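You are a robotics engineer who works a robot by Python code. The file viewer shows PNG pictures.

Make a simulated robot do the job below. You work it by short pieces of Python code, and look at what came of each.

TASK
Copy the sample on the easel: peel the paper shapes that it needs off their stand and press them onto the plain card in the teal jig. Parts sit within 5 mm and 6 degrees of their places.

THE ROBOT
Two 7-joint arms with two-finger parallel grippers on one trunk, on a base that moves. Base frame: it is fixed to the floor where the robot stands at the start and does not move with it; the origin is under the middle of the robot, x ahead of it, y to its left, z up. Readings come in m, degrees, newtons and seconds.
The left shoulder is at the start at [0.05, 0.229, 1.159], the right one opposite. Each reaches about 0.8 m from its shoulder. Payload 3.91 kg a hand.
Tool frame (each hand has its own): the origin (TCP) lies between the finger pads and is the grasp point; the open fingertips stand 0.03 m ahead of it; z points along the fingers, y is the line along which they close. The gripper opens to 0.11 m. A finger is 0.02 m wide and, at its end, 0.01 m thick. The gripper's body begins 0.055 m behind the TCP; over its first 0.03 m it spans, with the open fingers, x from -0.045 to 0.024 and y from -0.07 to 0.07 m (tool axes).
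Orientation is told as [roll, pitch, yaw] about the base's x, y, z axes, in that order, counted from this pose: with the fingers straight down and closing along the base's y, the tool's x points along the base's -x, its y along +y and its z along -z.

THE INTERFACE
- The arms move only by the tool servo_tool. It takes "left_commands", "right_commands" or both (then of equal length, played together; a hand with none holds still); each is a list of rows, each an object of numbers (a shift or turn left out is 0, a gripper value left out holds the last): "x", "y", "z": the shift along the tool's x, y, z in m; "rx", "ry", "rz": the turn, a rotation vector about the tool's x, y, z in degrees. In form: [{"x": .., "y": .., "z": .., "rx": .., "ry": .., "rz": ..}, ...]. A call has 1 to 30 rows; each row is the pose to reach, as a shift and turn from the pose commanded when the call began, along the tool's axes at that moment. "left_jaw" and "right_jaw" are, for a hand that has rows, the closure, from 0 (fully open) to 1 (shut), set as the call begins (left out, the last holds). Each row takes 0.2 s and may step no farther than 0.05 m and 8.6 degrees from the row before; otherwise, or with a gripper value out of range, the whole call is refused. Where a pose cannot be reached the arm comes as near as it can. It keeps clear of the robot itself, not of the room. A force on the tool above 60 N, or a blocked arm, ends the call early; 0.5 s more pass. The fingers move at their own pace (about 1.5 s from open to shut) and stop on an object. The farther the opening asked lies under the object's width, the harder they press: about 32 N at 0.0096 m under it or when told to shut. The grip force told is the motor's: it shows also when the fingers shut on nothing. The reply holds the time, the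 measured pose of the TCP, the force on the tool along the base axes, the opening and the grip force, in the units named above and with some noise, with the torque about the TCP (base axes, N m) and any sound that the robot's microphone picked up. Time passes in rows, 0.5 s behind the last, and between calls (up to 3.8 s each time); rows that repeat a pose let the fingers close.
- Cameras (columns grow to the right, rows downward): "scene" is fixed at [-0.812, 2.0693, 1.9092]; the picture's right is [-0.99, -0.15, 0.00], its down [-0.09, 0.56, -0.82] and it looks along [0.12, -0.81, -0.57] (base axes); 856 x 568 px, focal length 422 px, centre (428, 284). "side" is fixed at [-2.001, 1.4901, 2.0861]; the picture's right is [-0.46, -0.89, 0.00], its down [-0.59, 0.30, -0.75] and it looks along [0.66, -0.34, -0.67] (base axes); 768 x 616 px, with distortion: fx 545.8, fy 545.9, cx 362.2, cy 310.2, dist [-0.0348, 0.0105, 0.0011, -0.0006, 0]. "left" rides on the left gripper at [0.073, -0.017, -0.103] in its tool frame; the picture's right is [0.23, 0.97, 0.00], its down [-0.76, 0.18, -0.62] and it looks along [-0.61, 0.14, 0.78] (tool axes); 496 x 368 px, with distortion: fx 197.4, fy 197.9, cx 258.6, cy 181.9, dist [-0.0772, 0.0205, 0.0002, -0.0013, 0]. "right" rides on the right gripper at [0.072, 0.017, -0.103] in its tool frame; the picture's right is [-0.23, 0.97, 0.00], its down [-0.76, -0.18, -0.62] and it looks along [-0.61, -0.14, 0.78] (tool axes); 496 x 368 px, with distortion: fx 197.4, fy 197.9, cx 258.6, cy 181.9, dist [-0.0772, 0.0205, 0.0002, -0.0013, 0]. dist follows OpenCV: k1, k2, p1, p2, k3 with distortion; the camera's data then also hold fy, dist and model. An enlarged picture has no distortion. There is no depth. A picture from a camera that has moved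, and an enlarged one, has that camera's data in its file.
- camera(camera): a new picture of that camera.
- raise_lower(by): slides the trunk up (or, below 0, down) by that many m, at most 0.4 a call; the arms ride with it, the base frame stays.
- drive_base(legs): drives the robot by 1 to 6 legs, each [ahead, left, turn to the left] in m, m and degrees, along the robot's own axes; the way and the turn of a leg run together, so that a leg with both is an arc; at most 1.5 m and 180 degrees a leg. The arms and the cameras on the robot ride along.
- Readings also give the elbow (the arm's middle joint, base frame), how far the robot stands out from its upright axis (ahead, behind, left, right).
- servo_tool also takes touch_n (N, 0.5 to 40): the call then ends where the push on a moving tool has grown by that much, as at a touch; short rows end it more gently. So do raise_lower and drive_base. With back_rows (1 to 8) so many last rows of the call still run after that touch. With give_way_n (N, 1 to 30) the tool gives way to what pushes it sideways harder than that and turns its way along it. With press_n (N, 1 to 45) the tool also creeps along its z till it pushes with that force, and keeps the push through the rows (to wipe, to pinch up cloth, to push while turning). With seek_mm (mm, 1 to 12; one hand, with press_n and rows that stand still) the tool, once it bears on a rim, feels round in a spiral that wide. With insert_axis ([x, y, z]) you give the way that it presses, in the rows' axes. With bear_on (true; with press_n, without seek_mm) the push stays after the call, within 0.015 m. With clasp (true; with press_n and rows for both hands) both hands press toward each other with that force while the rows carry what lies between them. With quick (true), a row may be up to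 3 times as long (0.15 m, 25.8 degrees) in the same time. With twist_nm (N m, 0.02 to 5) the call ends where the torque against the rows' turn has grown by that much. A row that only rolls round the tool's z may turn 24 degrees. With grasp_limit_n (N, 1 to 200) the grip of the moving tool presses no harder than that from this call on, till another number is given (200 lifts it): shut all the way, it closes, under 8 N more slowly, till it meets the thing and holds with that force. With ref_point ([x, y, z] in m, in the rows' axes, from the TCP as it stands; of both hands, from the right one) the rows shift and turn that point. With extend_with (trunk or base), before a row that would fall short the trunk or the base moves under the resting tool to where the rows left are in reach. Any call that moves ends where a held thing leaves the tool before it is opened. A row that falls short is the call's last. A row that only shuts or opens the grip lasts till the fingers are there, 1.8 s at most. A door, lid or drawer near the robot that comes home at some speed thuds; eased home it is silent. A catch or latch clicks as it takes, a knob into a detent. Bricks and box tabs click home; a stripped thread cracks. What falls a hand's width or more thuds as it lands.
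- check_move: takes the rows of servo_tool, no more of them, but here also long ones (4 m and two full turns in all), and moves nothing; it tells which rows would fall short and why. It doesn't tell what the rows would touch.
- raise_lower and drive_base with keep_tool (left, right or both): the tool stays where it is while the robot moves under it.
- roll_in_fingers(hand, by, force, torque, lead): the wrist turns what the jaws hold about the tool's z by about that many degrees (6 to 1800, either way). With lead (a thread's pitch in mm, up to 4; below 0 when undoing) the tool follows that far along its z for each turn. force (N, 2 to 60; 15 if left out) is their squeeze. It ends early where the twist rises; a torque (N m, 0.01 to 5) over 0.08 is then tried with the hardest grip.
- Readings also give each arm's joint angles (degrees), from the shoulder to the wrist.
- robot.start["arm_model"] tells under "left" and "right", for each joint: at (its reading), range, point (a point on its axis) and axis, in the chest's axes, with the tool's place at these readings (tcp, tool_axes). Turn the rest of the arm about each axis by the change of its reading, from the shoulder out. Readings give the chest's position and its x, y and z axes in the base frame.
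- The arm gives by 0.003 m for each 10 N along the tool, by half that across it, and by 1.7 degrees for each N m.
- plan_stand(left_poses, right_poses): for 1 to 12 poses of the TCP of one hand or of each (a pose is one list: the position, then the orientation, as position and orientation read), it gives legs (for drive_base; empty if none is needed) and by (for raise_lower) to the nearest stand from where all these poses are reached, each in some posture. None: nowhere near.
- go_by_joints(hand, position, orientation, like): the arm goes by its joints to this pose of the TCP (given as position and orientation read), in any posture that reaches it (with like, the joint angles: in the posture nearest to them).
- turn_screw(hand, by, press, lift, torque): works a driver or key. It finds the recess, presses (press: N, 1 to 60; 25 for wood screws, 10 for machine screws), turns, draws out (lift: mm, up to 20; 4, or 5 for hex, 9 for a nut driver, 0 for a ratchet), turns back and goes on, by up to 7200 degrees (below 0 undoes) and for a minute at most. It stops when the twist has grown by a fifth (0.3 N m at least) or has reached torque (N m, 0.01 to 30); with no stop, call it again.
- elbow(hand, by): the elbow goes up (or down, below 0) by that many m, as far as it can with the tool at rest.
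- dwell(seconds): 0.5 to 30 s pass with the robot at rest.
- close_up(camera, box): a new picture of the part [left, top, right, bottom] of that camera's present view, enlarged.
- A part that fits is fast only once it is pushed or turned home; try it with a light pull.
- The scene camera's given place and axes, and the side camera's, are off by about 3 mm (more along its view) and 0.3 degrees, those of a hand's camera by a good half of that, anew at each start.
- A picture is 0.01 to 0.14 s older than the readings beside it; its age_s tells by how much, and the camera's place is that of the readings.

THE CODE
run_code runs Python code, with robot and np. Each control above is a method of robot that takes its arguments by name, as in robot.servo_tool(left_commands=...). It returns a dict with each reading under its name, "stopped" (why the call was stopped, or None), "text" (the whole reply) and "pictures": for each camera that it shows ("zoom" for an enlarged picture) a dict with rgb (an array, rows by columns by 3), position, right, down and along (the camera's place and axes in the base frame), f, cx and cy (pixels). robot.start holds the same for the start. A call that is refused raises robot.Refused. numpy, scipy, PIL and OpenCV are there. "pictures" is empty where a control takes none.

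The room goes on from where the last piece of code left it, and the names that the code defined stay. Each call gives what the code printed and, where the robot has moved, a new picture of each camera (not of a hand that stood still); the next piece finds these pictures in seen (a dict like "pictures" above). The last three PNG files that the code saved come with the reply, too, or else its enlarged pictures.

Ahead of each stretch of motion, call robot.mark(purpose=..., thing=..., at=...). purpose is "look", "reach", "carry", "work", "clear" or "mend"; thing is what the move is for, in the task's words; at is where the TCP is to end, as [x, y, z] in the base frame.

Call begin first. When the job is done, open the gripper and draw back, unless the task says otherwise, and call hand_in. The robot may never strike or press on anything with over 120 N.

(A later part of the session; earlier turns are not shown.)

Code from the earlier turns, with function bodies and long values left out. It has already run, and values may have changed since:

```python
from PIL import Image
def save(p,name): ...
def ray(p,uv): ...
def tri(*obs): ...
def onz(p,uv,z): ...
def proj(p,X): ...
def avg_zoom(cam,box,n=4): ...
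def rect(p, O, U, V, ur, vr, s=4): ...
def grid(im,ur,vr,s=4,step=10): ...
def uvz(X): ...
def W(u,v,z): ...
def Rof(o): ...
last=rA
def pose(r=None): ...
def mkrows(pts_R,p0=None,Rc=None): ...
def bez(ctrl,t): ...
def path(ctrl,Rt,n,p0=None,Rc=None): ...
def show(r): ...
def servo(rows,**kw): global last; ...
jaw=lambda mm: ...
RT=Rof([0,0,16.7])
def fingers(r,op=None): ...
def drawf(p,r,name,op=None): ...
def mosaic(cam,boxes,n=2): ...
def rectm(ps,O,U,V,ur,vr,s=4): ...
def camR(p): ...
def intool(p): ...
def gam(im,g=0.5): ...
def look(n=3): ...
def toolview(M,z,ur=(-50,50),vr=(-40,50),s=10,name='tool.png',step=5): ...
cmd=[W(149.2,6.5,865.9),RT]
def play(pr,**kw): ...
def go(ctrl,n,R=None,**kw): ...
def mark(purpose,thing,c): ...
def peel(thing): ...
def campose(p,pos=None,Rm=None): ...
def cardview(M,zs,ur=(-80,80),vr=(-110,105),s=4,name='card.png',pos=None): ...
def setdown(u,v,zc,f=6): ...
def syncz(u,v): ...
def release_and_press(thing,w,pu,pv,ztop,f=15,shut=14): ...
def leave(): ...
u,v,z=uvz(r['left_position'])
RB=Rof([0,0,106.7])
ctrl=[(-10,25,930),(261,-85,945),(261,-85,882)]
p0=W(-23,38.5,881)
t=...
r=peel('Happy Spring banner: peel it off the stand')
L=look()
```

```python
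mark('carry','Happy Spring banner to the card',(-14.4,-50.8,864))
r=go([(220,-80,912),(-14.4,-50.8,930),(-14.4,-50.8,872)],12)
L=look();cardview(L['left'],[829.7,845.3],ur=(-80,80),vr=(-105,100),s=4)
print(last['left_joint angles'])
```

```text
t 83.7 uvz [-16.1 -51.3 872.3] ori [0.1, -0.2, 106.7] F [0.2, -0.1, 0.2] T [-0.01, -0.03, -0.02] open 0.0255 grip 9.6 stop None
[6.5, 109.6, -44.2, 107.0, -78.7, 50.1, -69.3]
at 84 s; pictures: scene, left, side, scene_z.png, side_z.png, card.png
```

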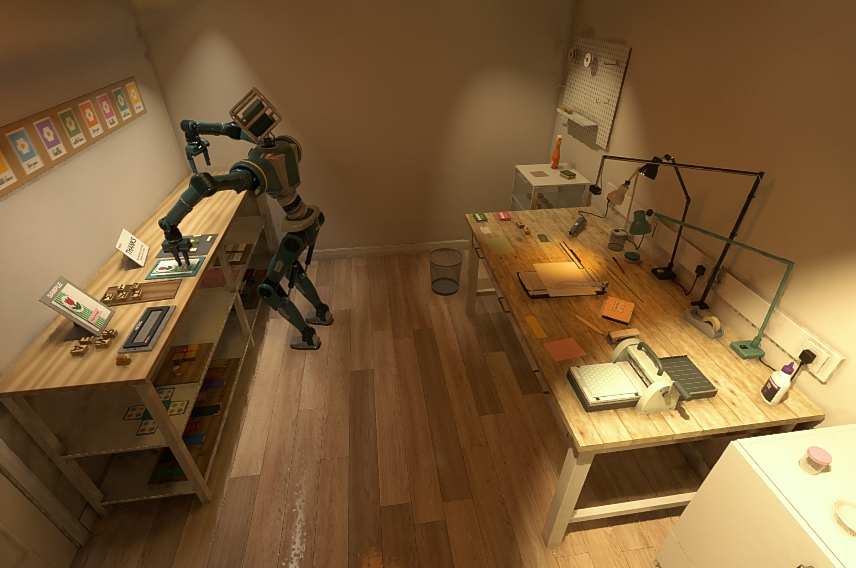

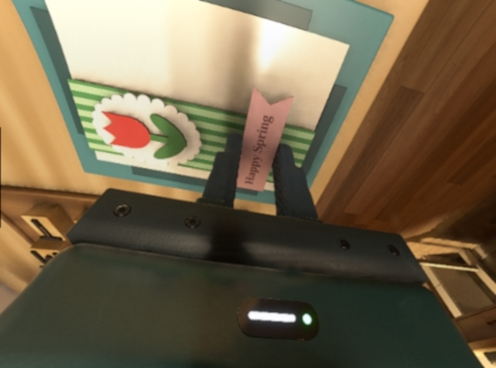

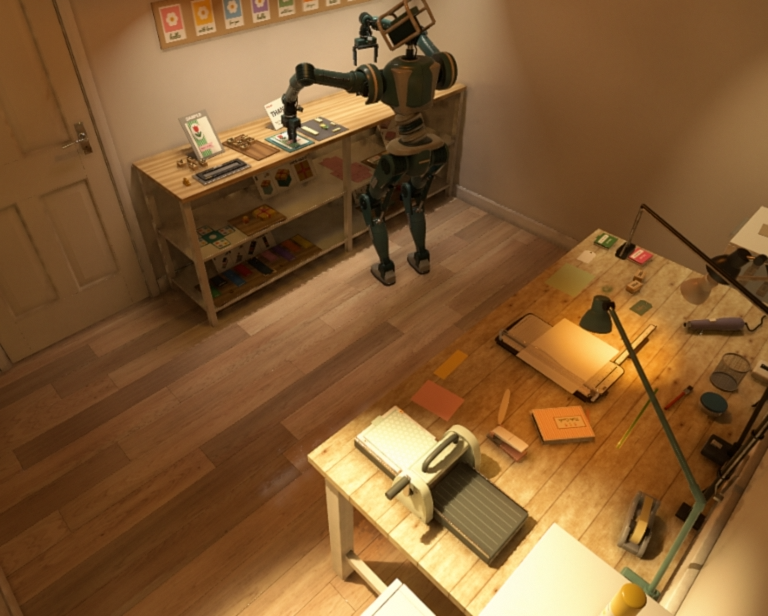

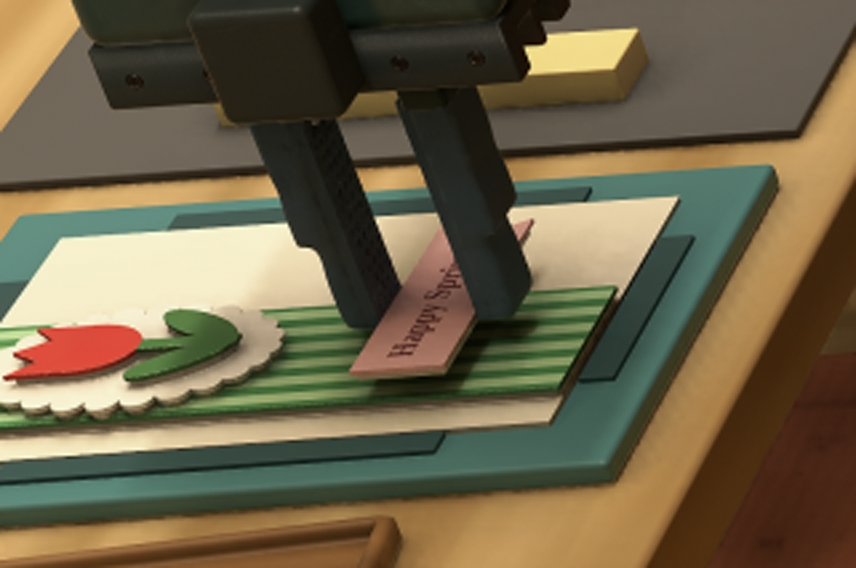

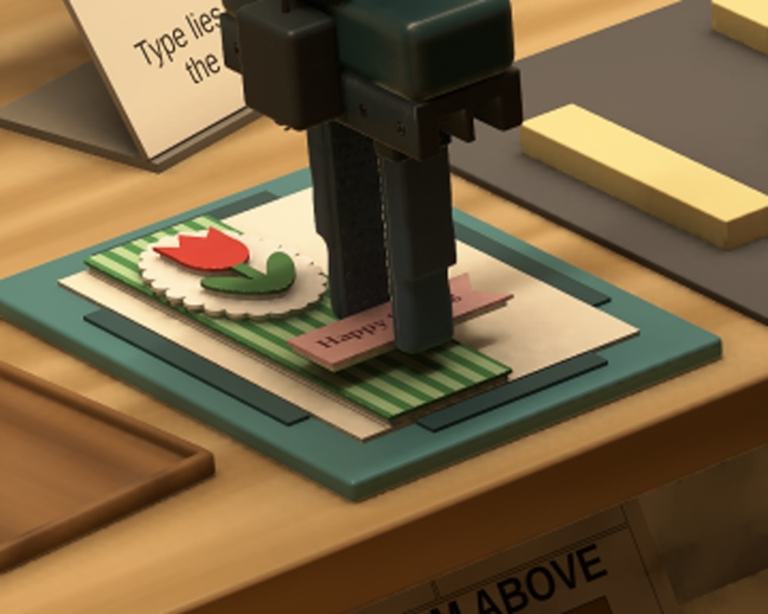

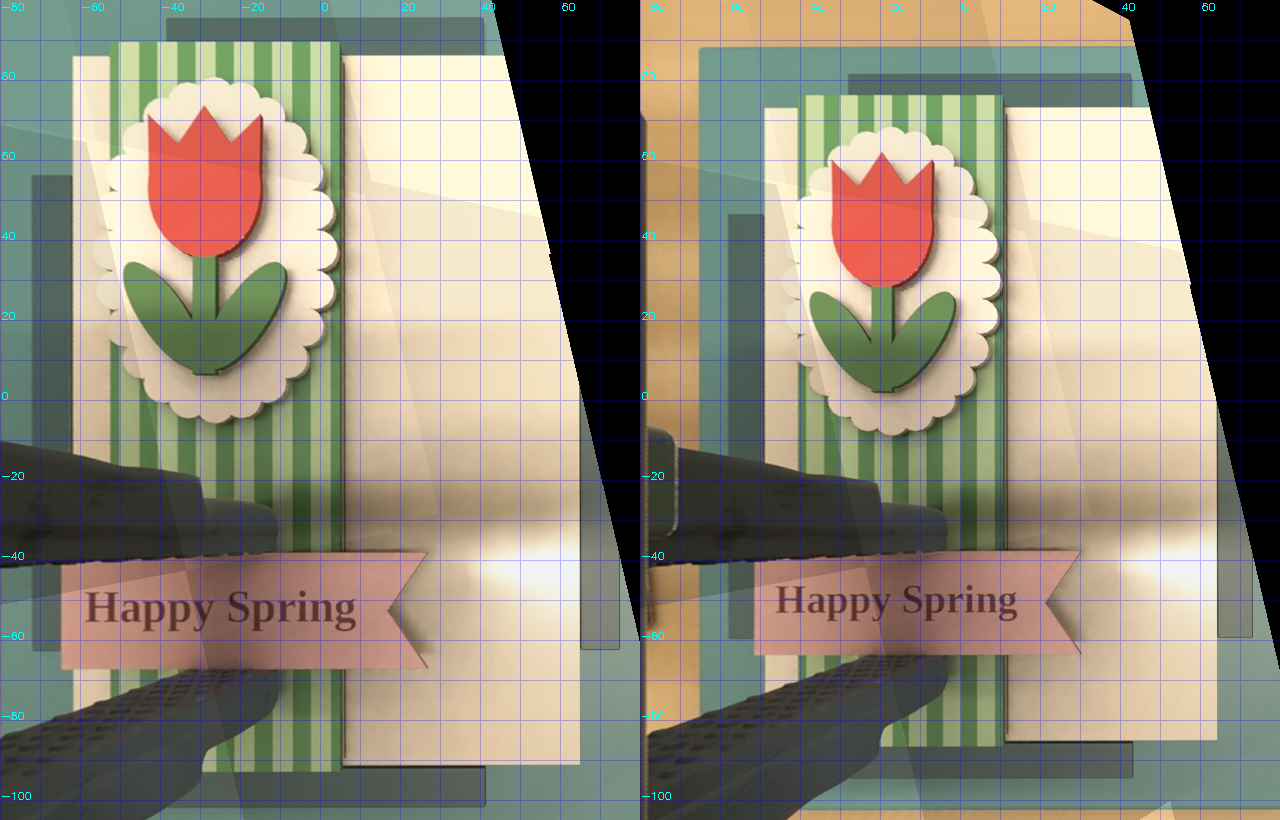

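```python
r=setdown(-13.0,-50.65,864.2)
assert r['stopped'] and 'force' in r['stopped']
syncz(-14.0,-50.9)
B0=avg_zoom('scene',[150,250,210,284],6);H0=avg_zoom('left',[270,20,370,94],2)
mark('work','Happy Spring banner: try it with a light pull',(-14,-50.9,866))
r=servo([dict(z=-0.0003*i) for i in range(1,11)],touch_n=2.5);print(r['text'])
B1=avg_zoom('scene',[150,250,210,284],6);H1=avg_zoom('left',[270,20,370,94],2)
save(B0,'b0.png');save(B1,'b1.png')
Image.fromarray(np.clip(np.abs(B1['rgb'].astype(int)-B0['rgb'])*4,0,255).astype(np.uint8)).save('bd.png')
```

```text
t 86.0 uvz [-13.  -48.6 864.8] ori [0.1, -0.2, 106.7] F [-0.9, -1.0, 0.5] T [0.02, 0.03, 0.01] open 0.0255 grip 10.1 stop stopped in row 9 (left hand): the force on the tool changed by as much as was asked; the commanded pose now lies on the row's line, as far along as the tool got
t: 86.0
left_position: [0.5733, 0.5724, 0.8648]
left_orientation: [0.1, -0.2, 106.7]
left_contact_force: [-0.9, -1.0, 0.5]
left_ft_torque: [0.02, 0.03, 0.01]
left_opening: 0.0255
left_grasp_force: 10.1
left_joint angles: [5.7, 108.2, -43.4, 106.7, -80.3, 50.2, -68.1]
left_elbow: [0.3411, 0.5713, 1.2448]
right_position: [0.6995, 0.079, 1.1587]
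right_orientation: [0.1, 0.0, 0.0]
right_contact_force: [0.1, 0.0, 0.5]
right_ft_torque: [0.01, 0.0, 0.0]
right_opening: 0.11
right_grasp_force: 0.1
right_joint angles: [106.8, 6.2, -76.5, 81.7, -75.0, 107.0, -100.2]
right_elbow: [0.6292, -0.1997, 1.2526]
left joints allow a turn about the tool's z of: [100.0, -310.0]
trunk travel left (down, up): [-0.38, 0.123]
robot x, y, heading: [0.2841, 0.0478, 0.1]
stands out: [0.46, 0.295, 0.589, 0.305]
chest position: [0.2846, 0.0437, 1.1605]
chest axes: [[1.0, -0.0001, 0.0001], [0.0001, 1.0, 0.0001], [-0.0001, -0.0001, 1.0]]
stopped in row 9 (left hand): the force on the tool changed by as much as was asked; the commanded pose now lies on the row's line, as far along as the tool got
t 88.2 uvz [-13.5 -51.  866.8] ori [0.1, -0.2, 106.7] F [0.2, 0.1, -0.3] T [-0.02, 0.02, -0.03] open 0.0255 grip 9.6 stop None
t: 88.2
left_position: [0.5708, 0.5722, 0.8668]
left_orientation: [0.1, -0.2, 106.7]
left_contact_force: [0.2, 0.1, -0.3]
left_ft_torque: [-0.02, 0.02, -0.03]
left_opening: 0.0255
left_grasp_force: 9.6
left_joint angles: [5.9, 108.6, -43.5, 106.9, -79.9, 50.2, -68.3]
left_elbow: [0.3388, 0.5714, 1.2496]
right_position: [0.6995, 0.0792, 1.1587]
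right_orientation: [0.1, 0.0, 0.0]
right_contact_force: [-0.9, -0.5, 0.2]
right_ft_torque: [0.01, 0.0, 0.01]
right_opening: 0.11
right_grasp_force: 0.1
right_joint angles: [106.8, 6.2, -76.5, 81.7, -75.0, 107.0, -100.2]
right_elbow: [0.6292, -0.1997, 1.2526]
left joints allow a turn about the tool's z of: [100.0, -310.0]
trunk travel left (down, up): [-0.38, 0.123]
robot x, y, heading: [0.284, 0.0478, 0.1]
stands out: [0.46, 0.295, 0.589, 0.305]
chest position: [0.2846, 0.0438, 1.1606]
chest axes: [[1.0, 0.0, 0.0], [0.0, 1.0, 0.0], [0.0, 0.0, 1.0]]
at 88 s; pictures: scene, left, side, b0.png, b1.png, bd.png
```

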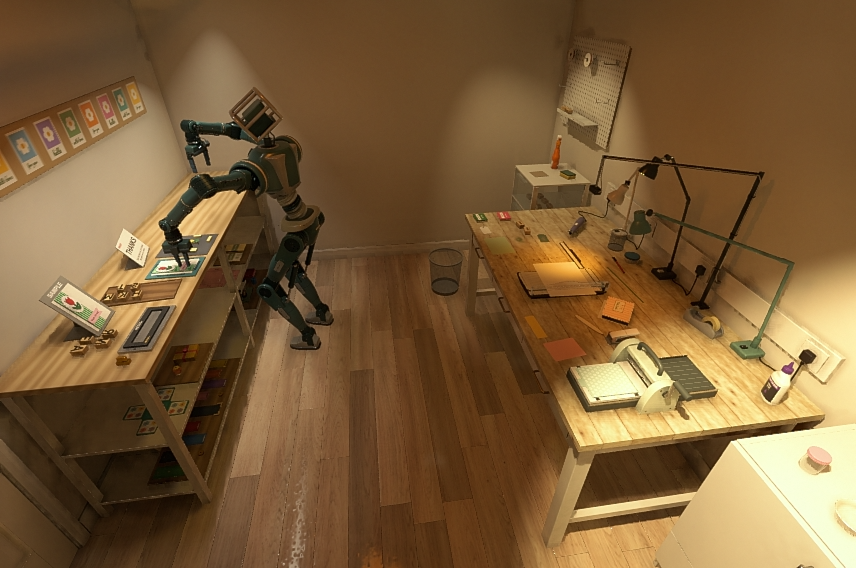

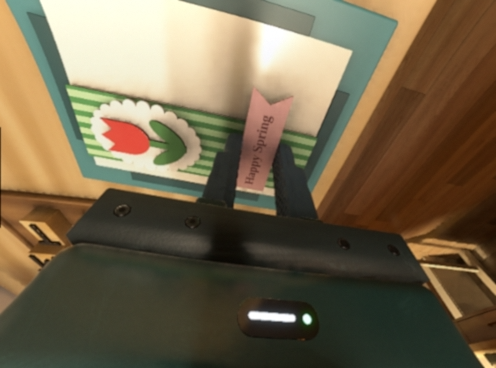

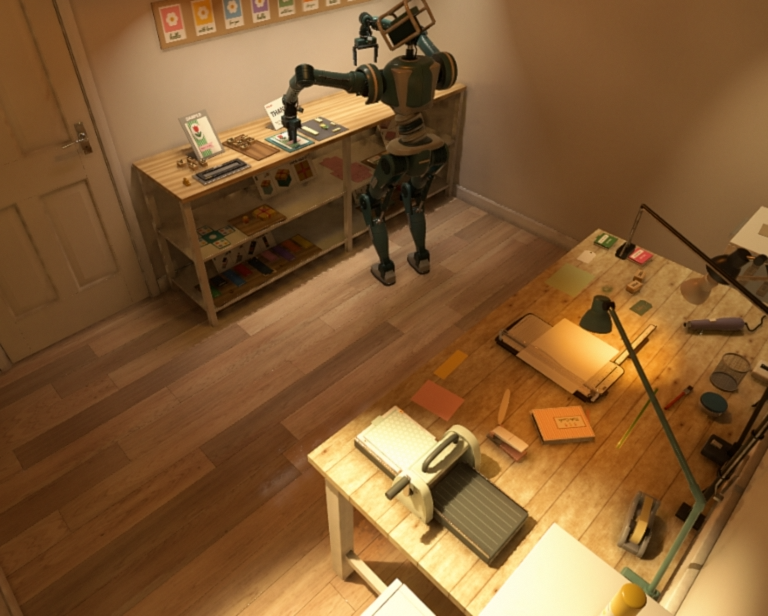

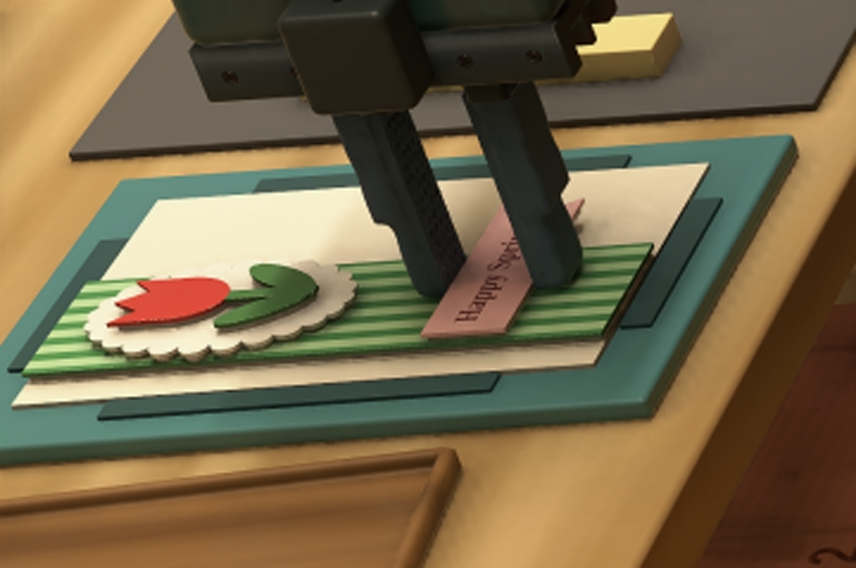

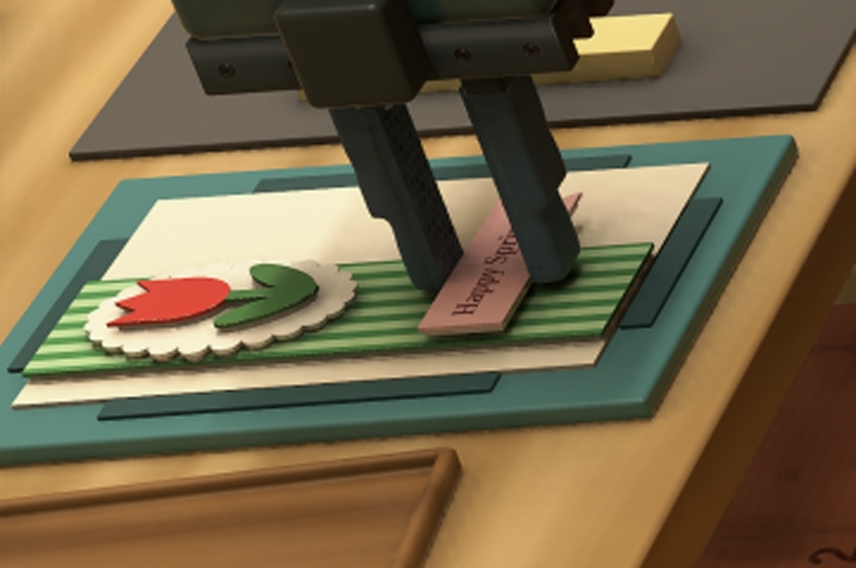

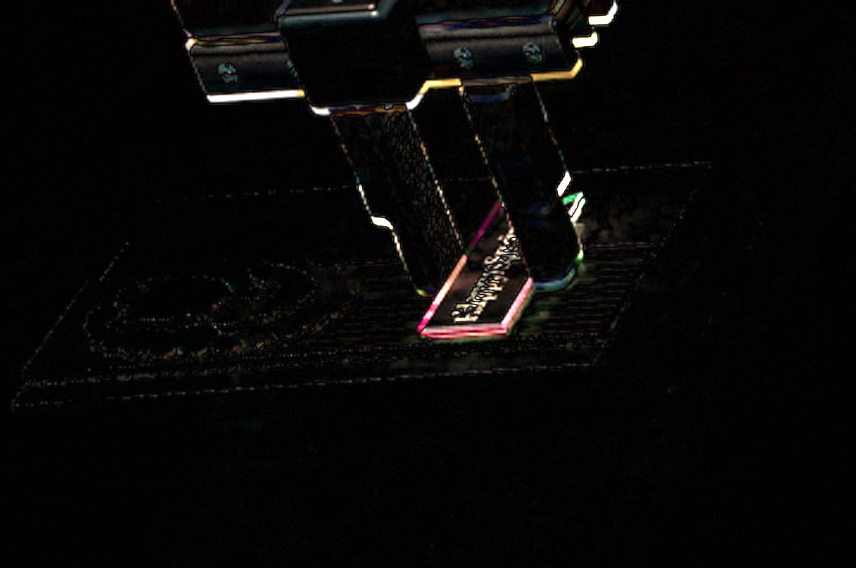

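```python
mark('work','Happy Spring banner: press it onto the card',(-14,-50.9,864))
r=servo([dict(z=0.001),dict(z=0.002)],grasp_limit_n=18)
r=servo([dict(z=0.0)]*10,press_n=15);print(r['left_mean force'])
B2=avg_zoom('scene',[150,250,210,284],6)
L=look();cardview(L['left'],[829.7,837.4],ur=(-80,80),vr=(-105,100),s=4,pos=np.array(r['left_position']))
```

```text
t 88.9 uvz [-13.6 -49.8 865.5] ori [0.1, -0.2, 106.7] F [-0.5, 0.1, 0.4] T [-0.03, 0.01, -0.02] open 0.0249 grip 18.3 stop None
t 91.1 uvz [-12.9 -48.6 865.2] ori [0.0, -0.4, 106.6] F [-2.9, -0.3, 15.3] T [-0.06, 0.06, 0.02] open 0.0249 grip 18.2 stop None
[-2.85, -0.4, 14.0]
at 91 s; pictures: scene, left, side, scene_z.png, side_z.png, card.png
```

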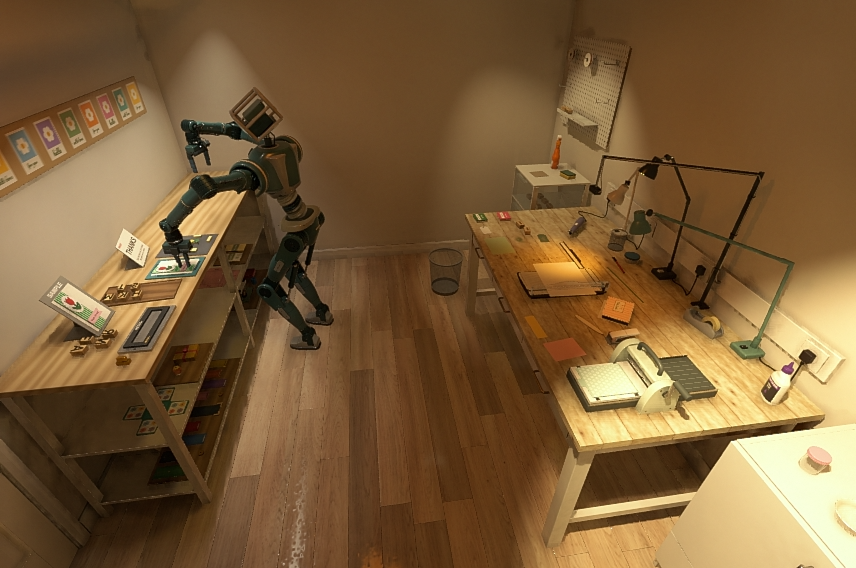

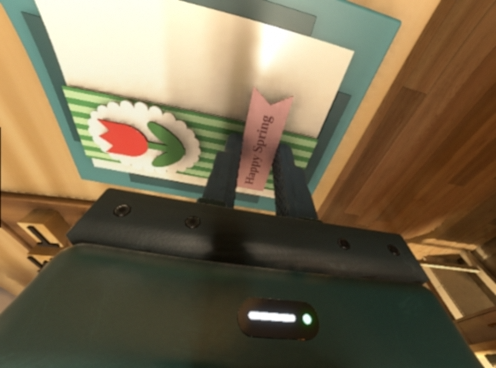

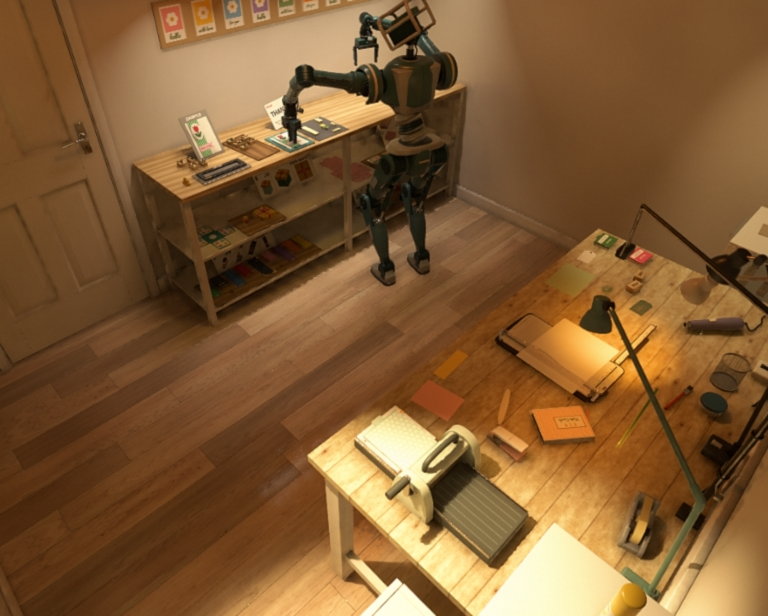

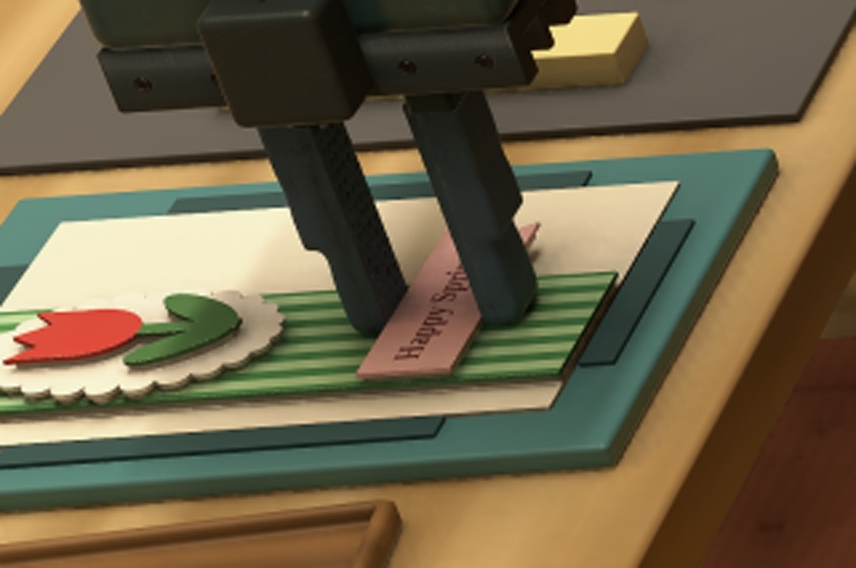

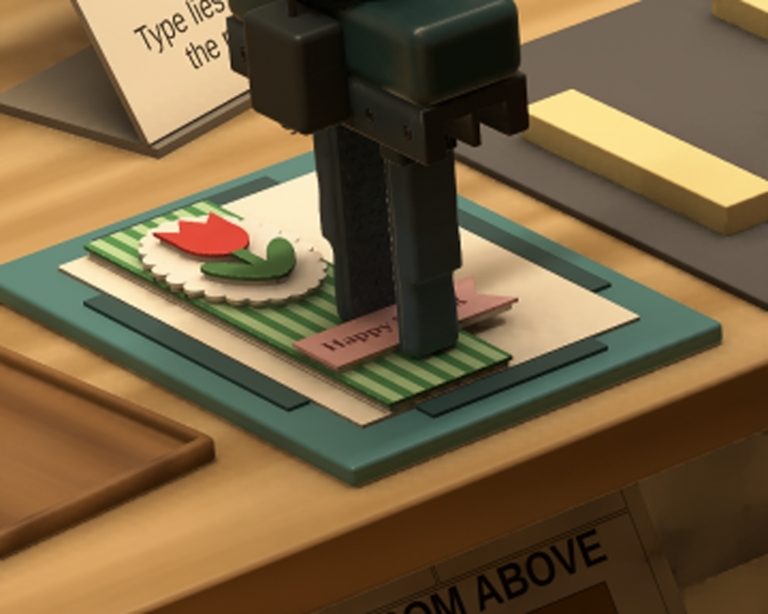

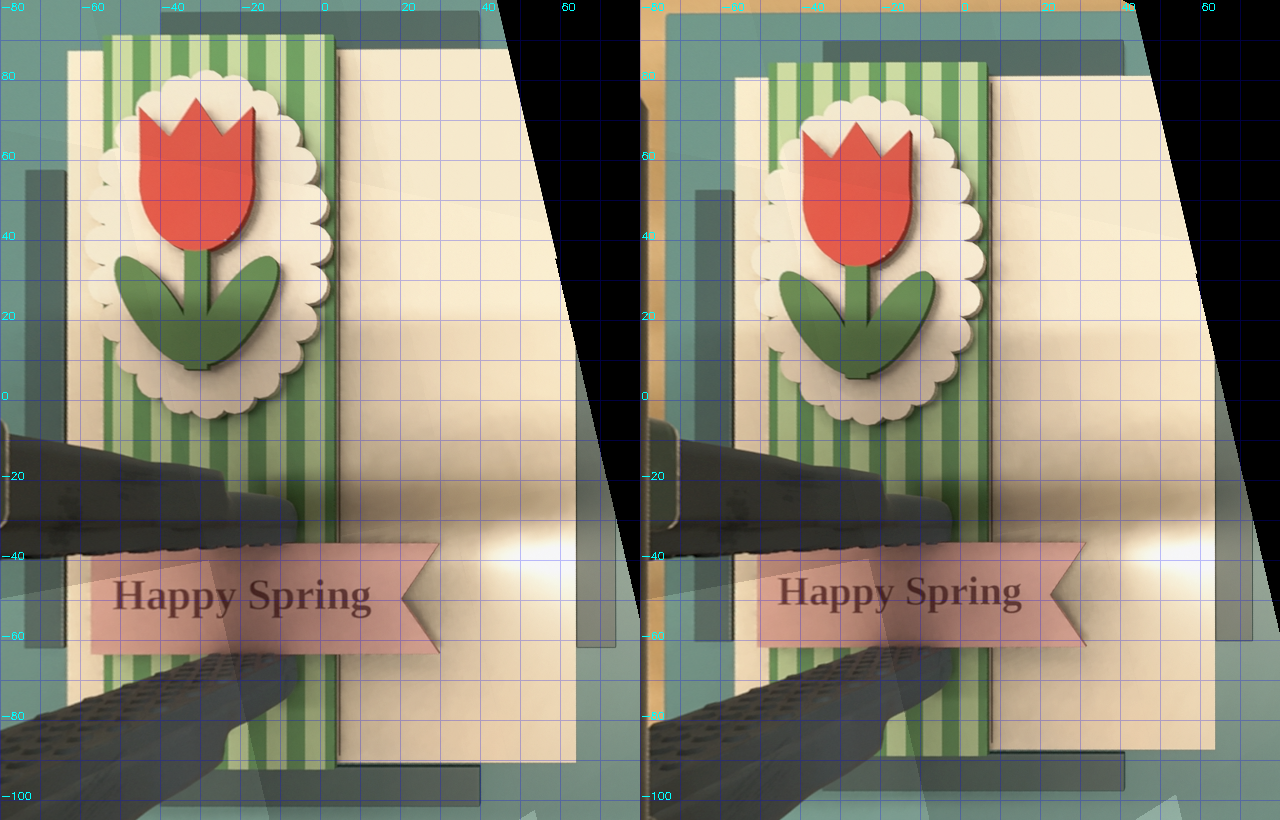

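```python
mark('work','Happy Spring banner: try it with a light pull',(-14,-50.9,867))
r=servo([dict(z=-0.003),dict(z=-0.006)])
res=max(0,r['left_contact_force'][2])
B2=avg_zoom('scene',[150,250,210,284],6)
r=servo([dict(z=-0.0004*i) for i in range(1,9)],touch_n=res+2.0);print(r['text'])
B3=avg_zoom('scene',[150,250,210,284],6)
save(B2,'b0.png');save(B3,'b1.png')
Image.fromarray(np.clip(np.abs(B3['rgb'].astype(int)-B2['rgb'])*4,0,255).astype(np.uint8)).save('bd.png')
```

```text
t 91.7 uvz [-13.  -48.6 865.5] ori [0.1, -0.3, 106.8] F [-0.2, 0.5, 2.4] T [0.02, 0.03, -0.01] open 0.0249 grip 17.9 stop None
t 93.5 uvz [-12.6 -50.4 866.8] ori [0.1, -0.3, 106.8] F [0.1, 0.3, -0.3] T [0.0, 0.02, 0.0] open 0.0249 grip 18.6 stop None
t: 93.5
left_position: [0.5717, 0.5715, 0.8668]
left_orientation: [0.1, -0.3, 106.8]
left_contact_force: [0.1, 0.3, -0.3]
left_ft_torque: [0.0, 0.02, 0.0]
left_opening: 0.0249
left_grasp_force: 18.6
left_joint angles: [5.9, 108.6, -43.6, 107.0, -79.9, 50.2, -68.2]
left_elbow: [0.3374, 0.5699, 1.2485]
right_position: [0.6994, 0.0779, 1.1559]
right_orientation: [0.1, 0.0, 0.0]
right_contact_force: [-1.2, -0.6, 1.2]
right_ft_torque: [0.03, -0.01, -0.01]
right_opening: 0.11
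right_grasp_force: 0.3
right_joint angles: [106.8, 6.2, -76.5, 81.7, -75.0, 107.0, -100.2]
right_elbow: [0.6292, -0.1997, 1.2526]
left joints allow a turn about the tool's z of: [100.0, -310.0]
trunk travel left (down, up): [-0.38, 0.123]
robot x, y, heading: [0.284, 0.0478, 0.1]
stands out: [0.46, 0.295, 0.589, 0.305]
chest position: [0.284, 0.0447, 1.1605]
chest axes: [[1.0, 0.0, 0.0], [0.0, 1.0, 0.0], [0.0, 0.0, 1.0]]
at 94 s; pictures: scene, side, b0.png, b1.png, bd.png
```

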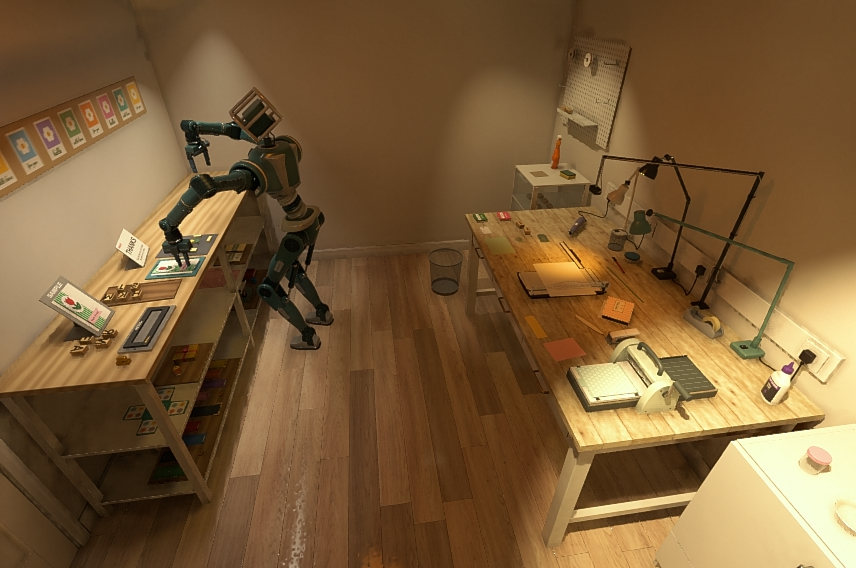

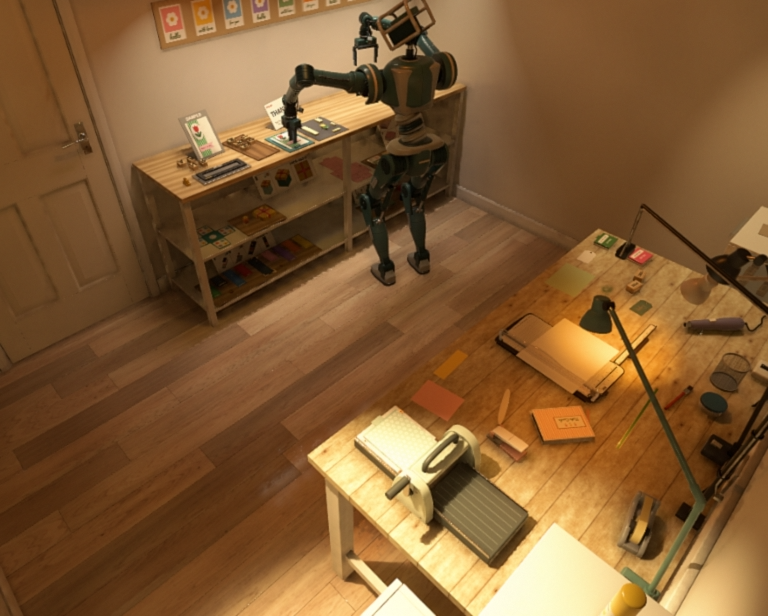

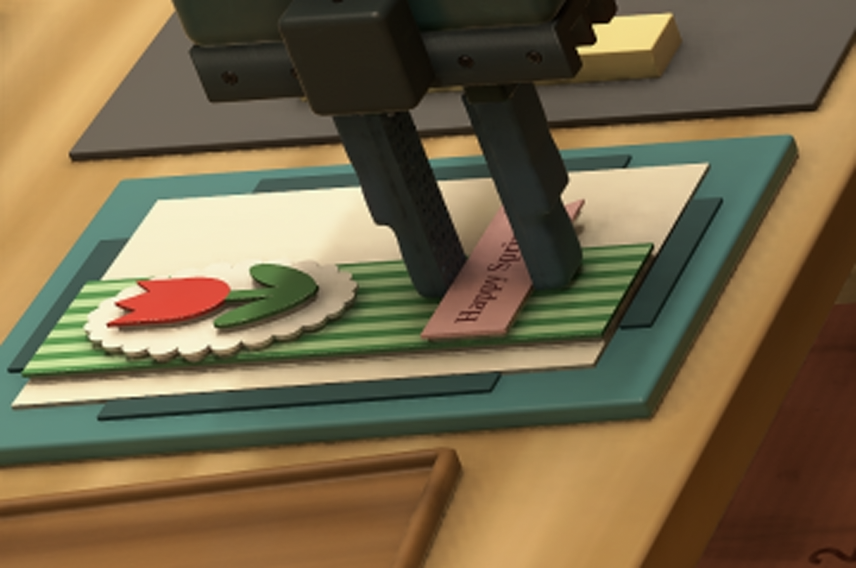

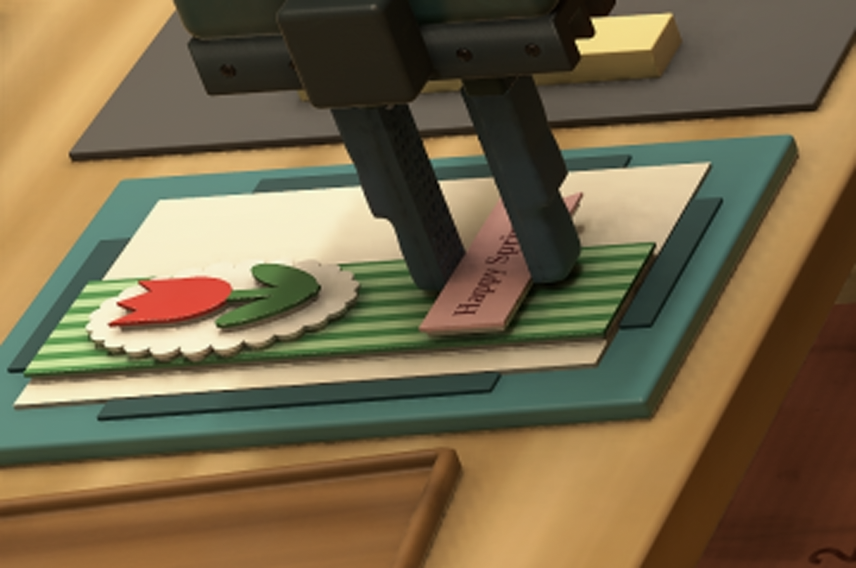

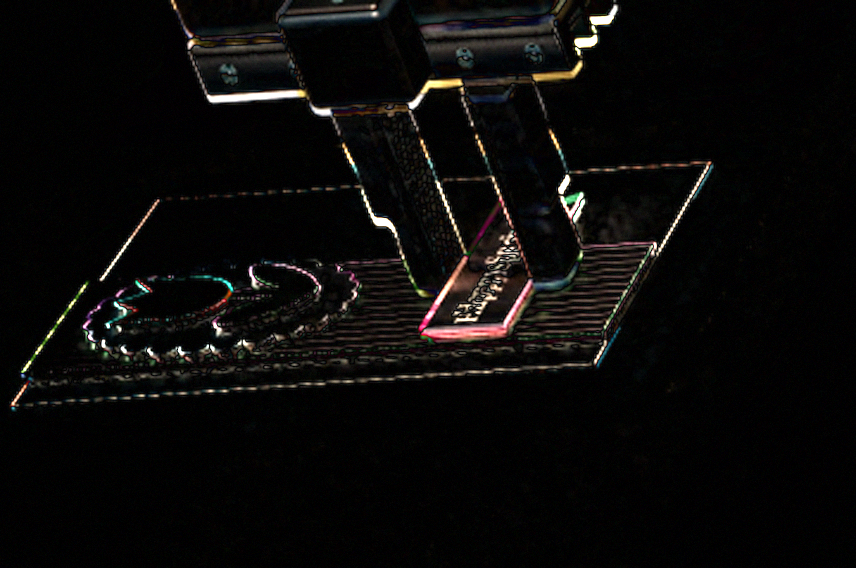

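```python
mark('carry','Happy Spring banner to the card',(-13,-50.4,864.5))
r=servo([dict(z=0.0012),dict(z=0.0024)])
cmd[0]=W(-13.2,-50.2,864.5)
r=release_and_press('Happy Spring banner',26,-15,-50.2,837.8,shut=3)
B4=avg_zoom('scene',[150,250,210,284],6)
L=look();cardview(L['left'],[829.7,837.6],ur=(-80,80),vr=(-105,100),s=4,pos=np.array(r['left_position']))
```

```text
t 94.1 uvz [-12.1 -49.6 863.8] ori [0.1, -0.3, 106.8] F [0.2, -0.1, 0.3] T [0.03, -0.01, -0.01] open 0.0249 grip 18.3 stop None
t 95.9 uvz [-12.5 -49.  874.1] ori [0.1, -0.4, 106.8] F [0.2, -0.2, 0.6] T [-0.01, -0.01, -0.02] open 0.0362 grip 0.0 stop None
t 98.6 uvz [-15.6 -49.3 868.6] ori [0.1, -0.3, 106.8] F [0.2, 1.0, -0.2] T [0.0, 0.0, 0.02] open 0.0024 grip 0.0 stop None
t 100.8 uvz [-14.7 -49.6 867.9] ori [-0.4, 0.0, 106.7] F [0.7, 0.6, 14.5] T [0.03, 0.03, 0.01] open 0.0024 grip 0.1 stop None
t: 100.8
left_position: [0.5718, 0.5738, 0.8679]
left_orientation: [-0.4, 0.0, 106.7]
left_contact_force: [0.7, 0.6, 14.5]
left_mean force: [-0.7, -0.25, 13.5]
left_ft_torque: [0.03, 0.03, 0.01]
left_opening: 0.0024
left_grasp_force: 0.1
left_joint angles: [6.2, 108.6, -44.1, 106.5, -79.5, 49.5, -69.1]
left_elbow: [0.3408, 0.5727, 1.2465]
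right_position: [0.6988, 0.0786, 1.1575]
right_orientation: [0.2, 0.0, 0.0]
right_contact_force: [0.5, -0.6, -0.6]
right_mean force: [0.05, -0.02, -0.04]
right_ft_torque: [-0.04, 0.01, -0.03]
right_opening: 0.11
right_grasp_force: 0.1
right_joint angles: [106.8, 6.2, -76.5, 81.7, -75.0, 107.0, -100.1]
right_elbow: [0.6292, -0.1997, 1.2526]
left joints allow a turn about the tool's z of: [100.0, -320.0]
trunk travel left (down, up): [-0.38, 0.123]
robot x, y, heading: [0.2841, 0.0478, 0.1]
stands out: [0.459, 0.295, 0.589, 0.306]
chest position: [0.2835, 0.0445, 1.1607]
chest axes: [[1.0, 0.0, 0.0007], [0.0, 1.0, 0.0013], [-0.0007, -0.0013, 1.0]]
at 101 s; pictures: scene, left, side, scene_z.png, side_z.png, card.png
```

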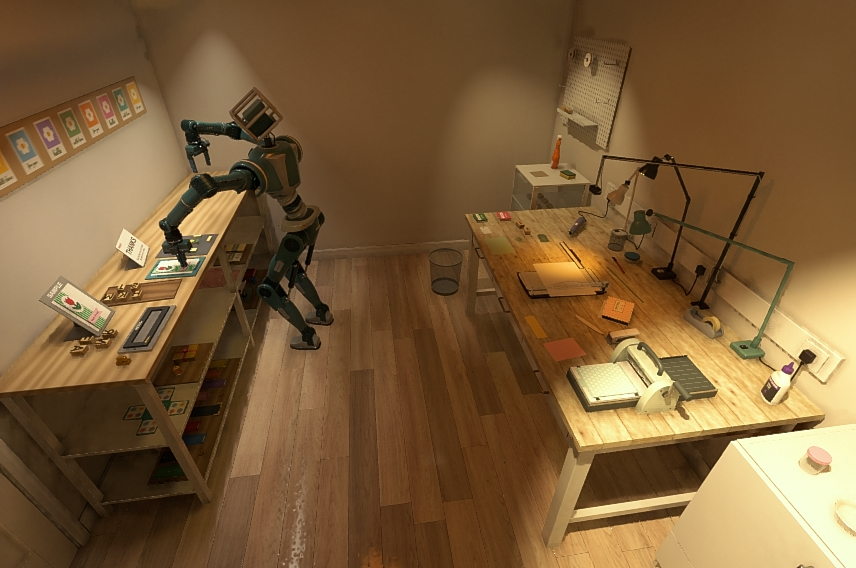

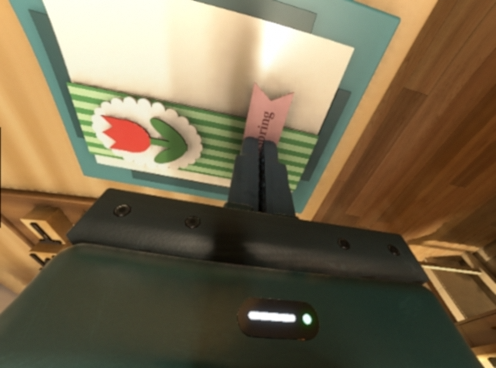

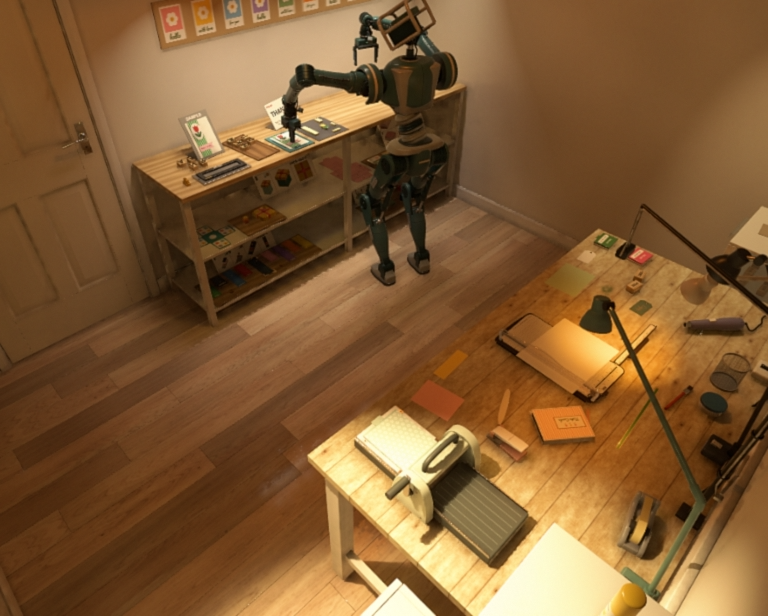

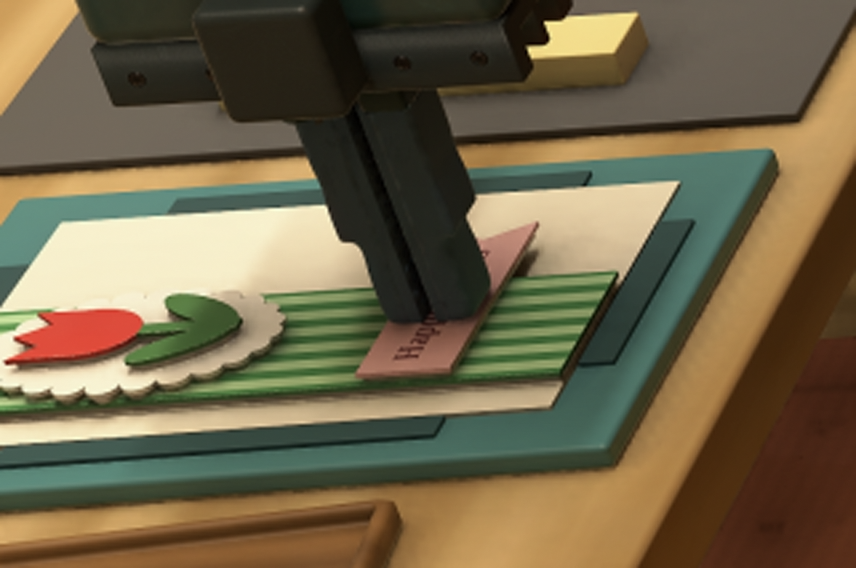

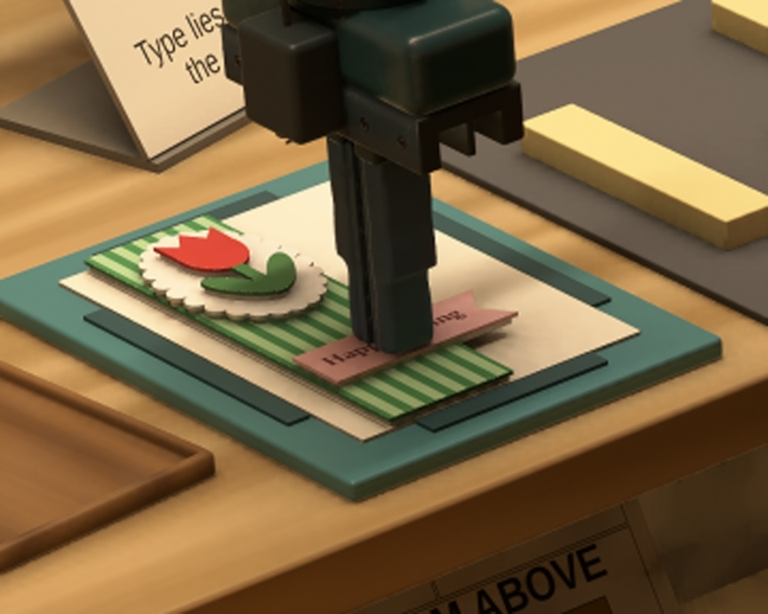

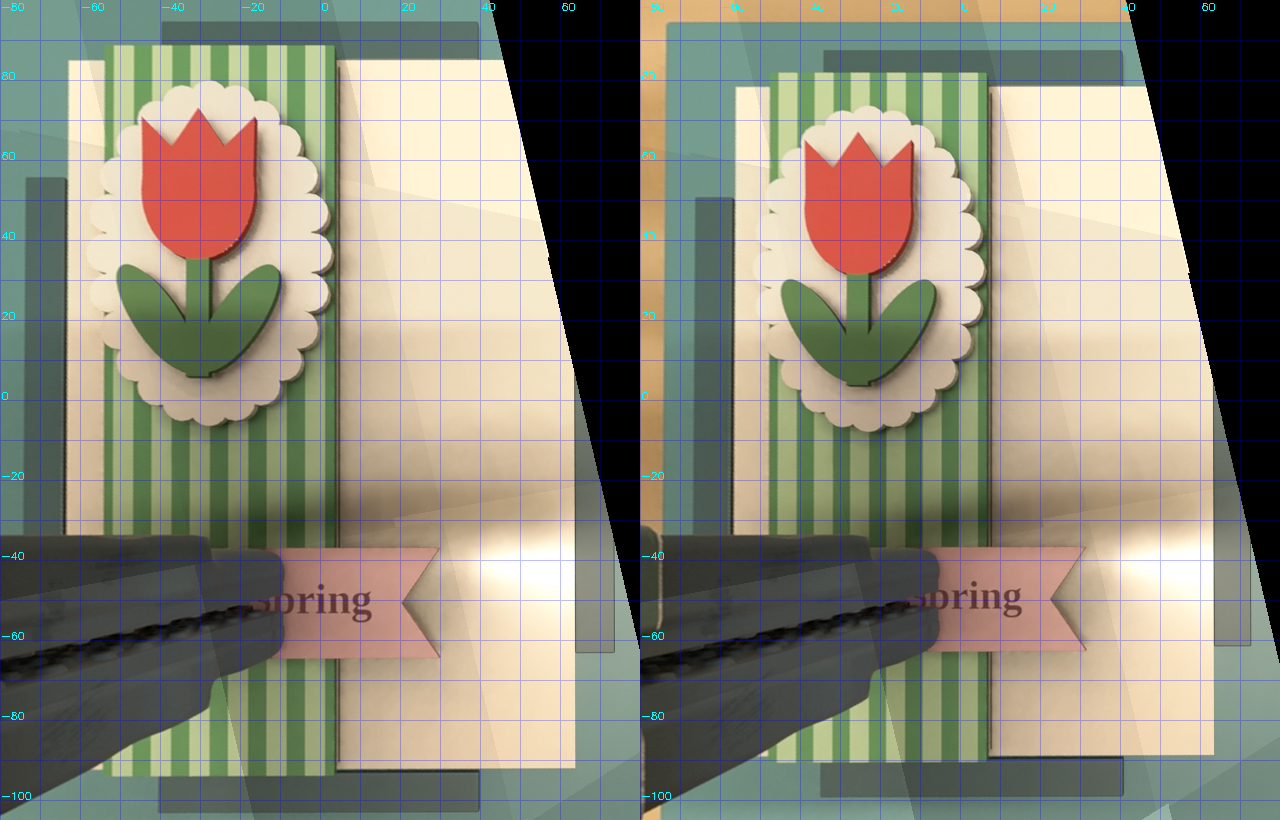

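```python
mark('work','Happy Spring banner: check that it holds',(-14,-55.8,865))
cmd[0]=W(-15.0,-49.5,867.7-7.3)
r=play([(W(-15,-49.5,z),RB) for z in (866,871)])
r=play([(W(-14,-49.7,z),RB) for z in (871,871,871,870,867.5,864.9)],left_jaw=jaw(35))
B5=avg_zoom('scene',[150,250,210,284],6)
L=look();toolview(L['left'],.027,vr=(-55,45))
```

```text
t 101.5 uvz [-16.  -48.9 869.7] ori [-0.1, 0.1, 106.8] F [-0.5, 0.4, 0.0] T [-0.02, 0.0, 0.01] open 0.0024 grip 0.1 stop None
t 103.0 uvz [-14.6 -48.9 864.4] ori [-0.1, 0.1, 106.8] F [-0.4, -0.2, -1.2] T [-0.04, -0.03, -0.02] open 0.0353 grip 0.1 stop None
at 103 s; pictures: scene, left, side, scene_z.png, side_z.png, tool.png
```

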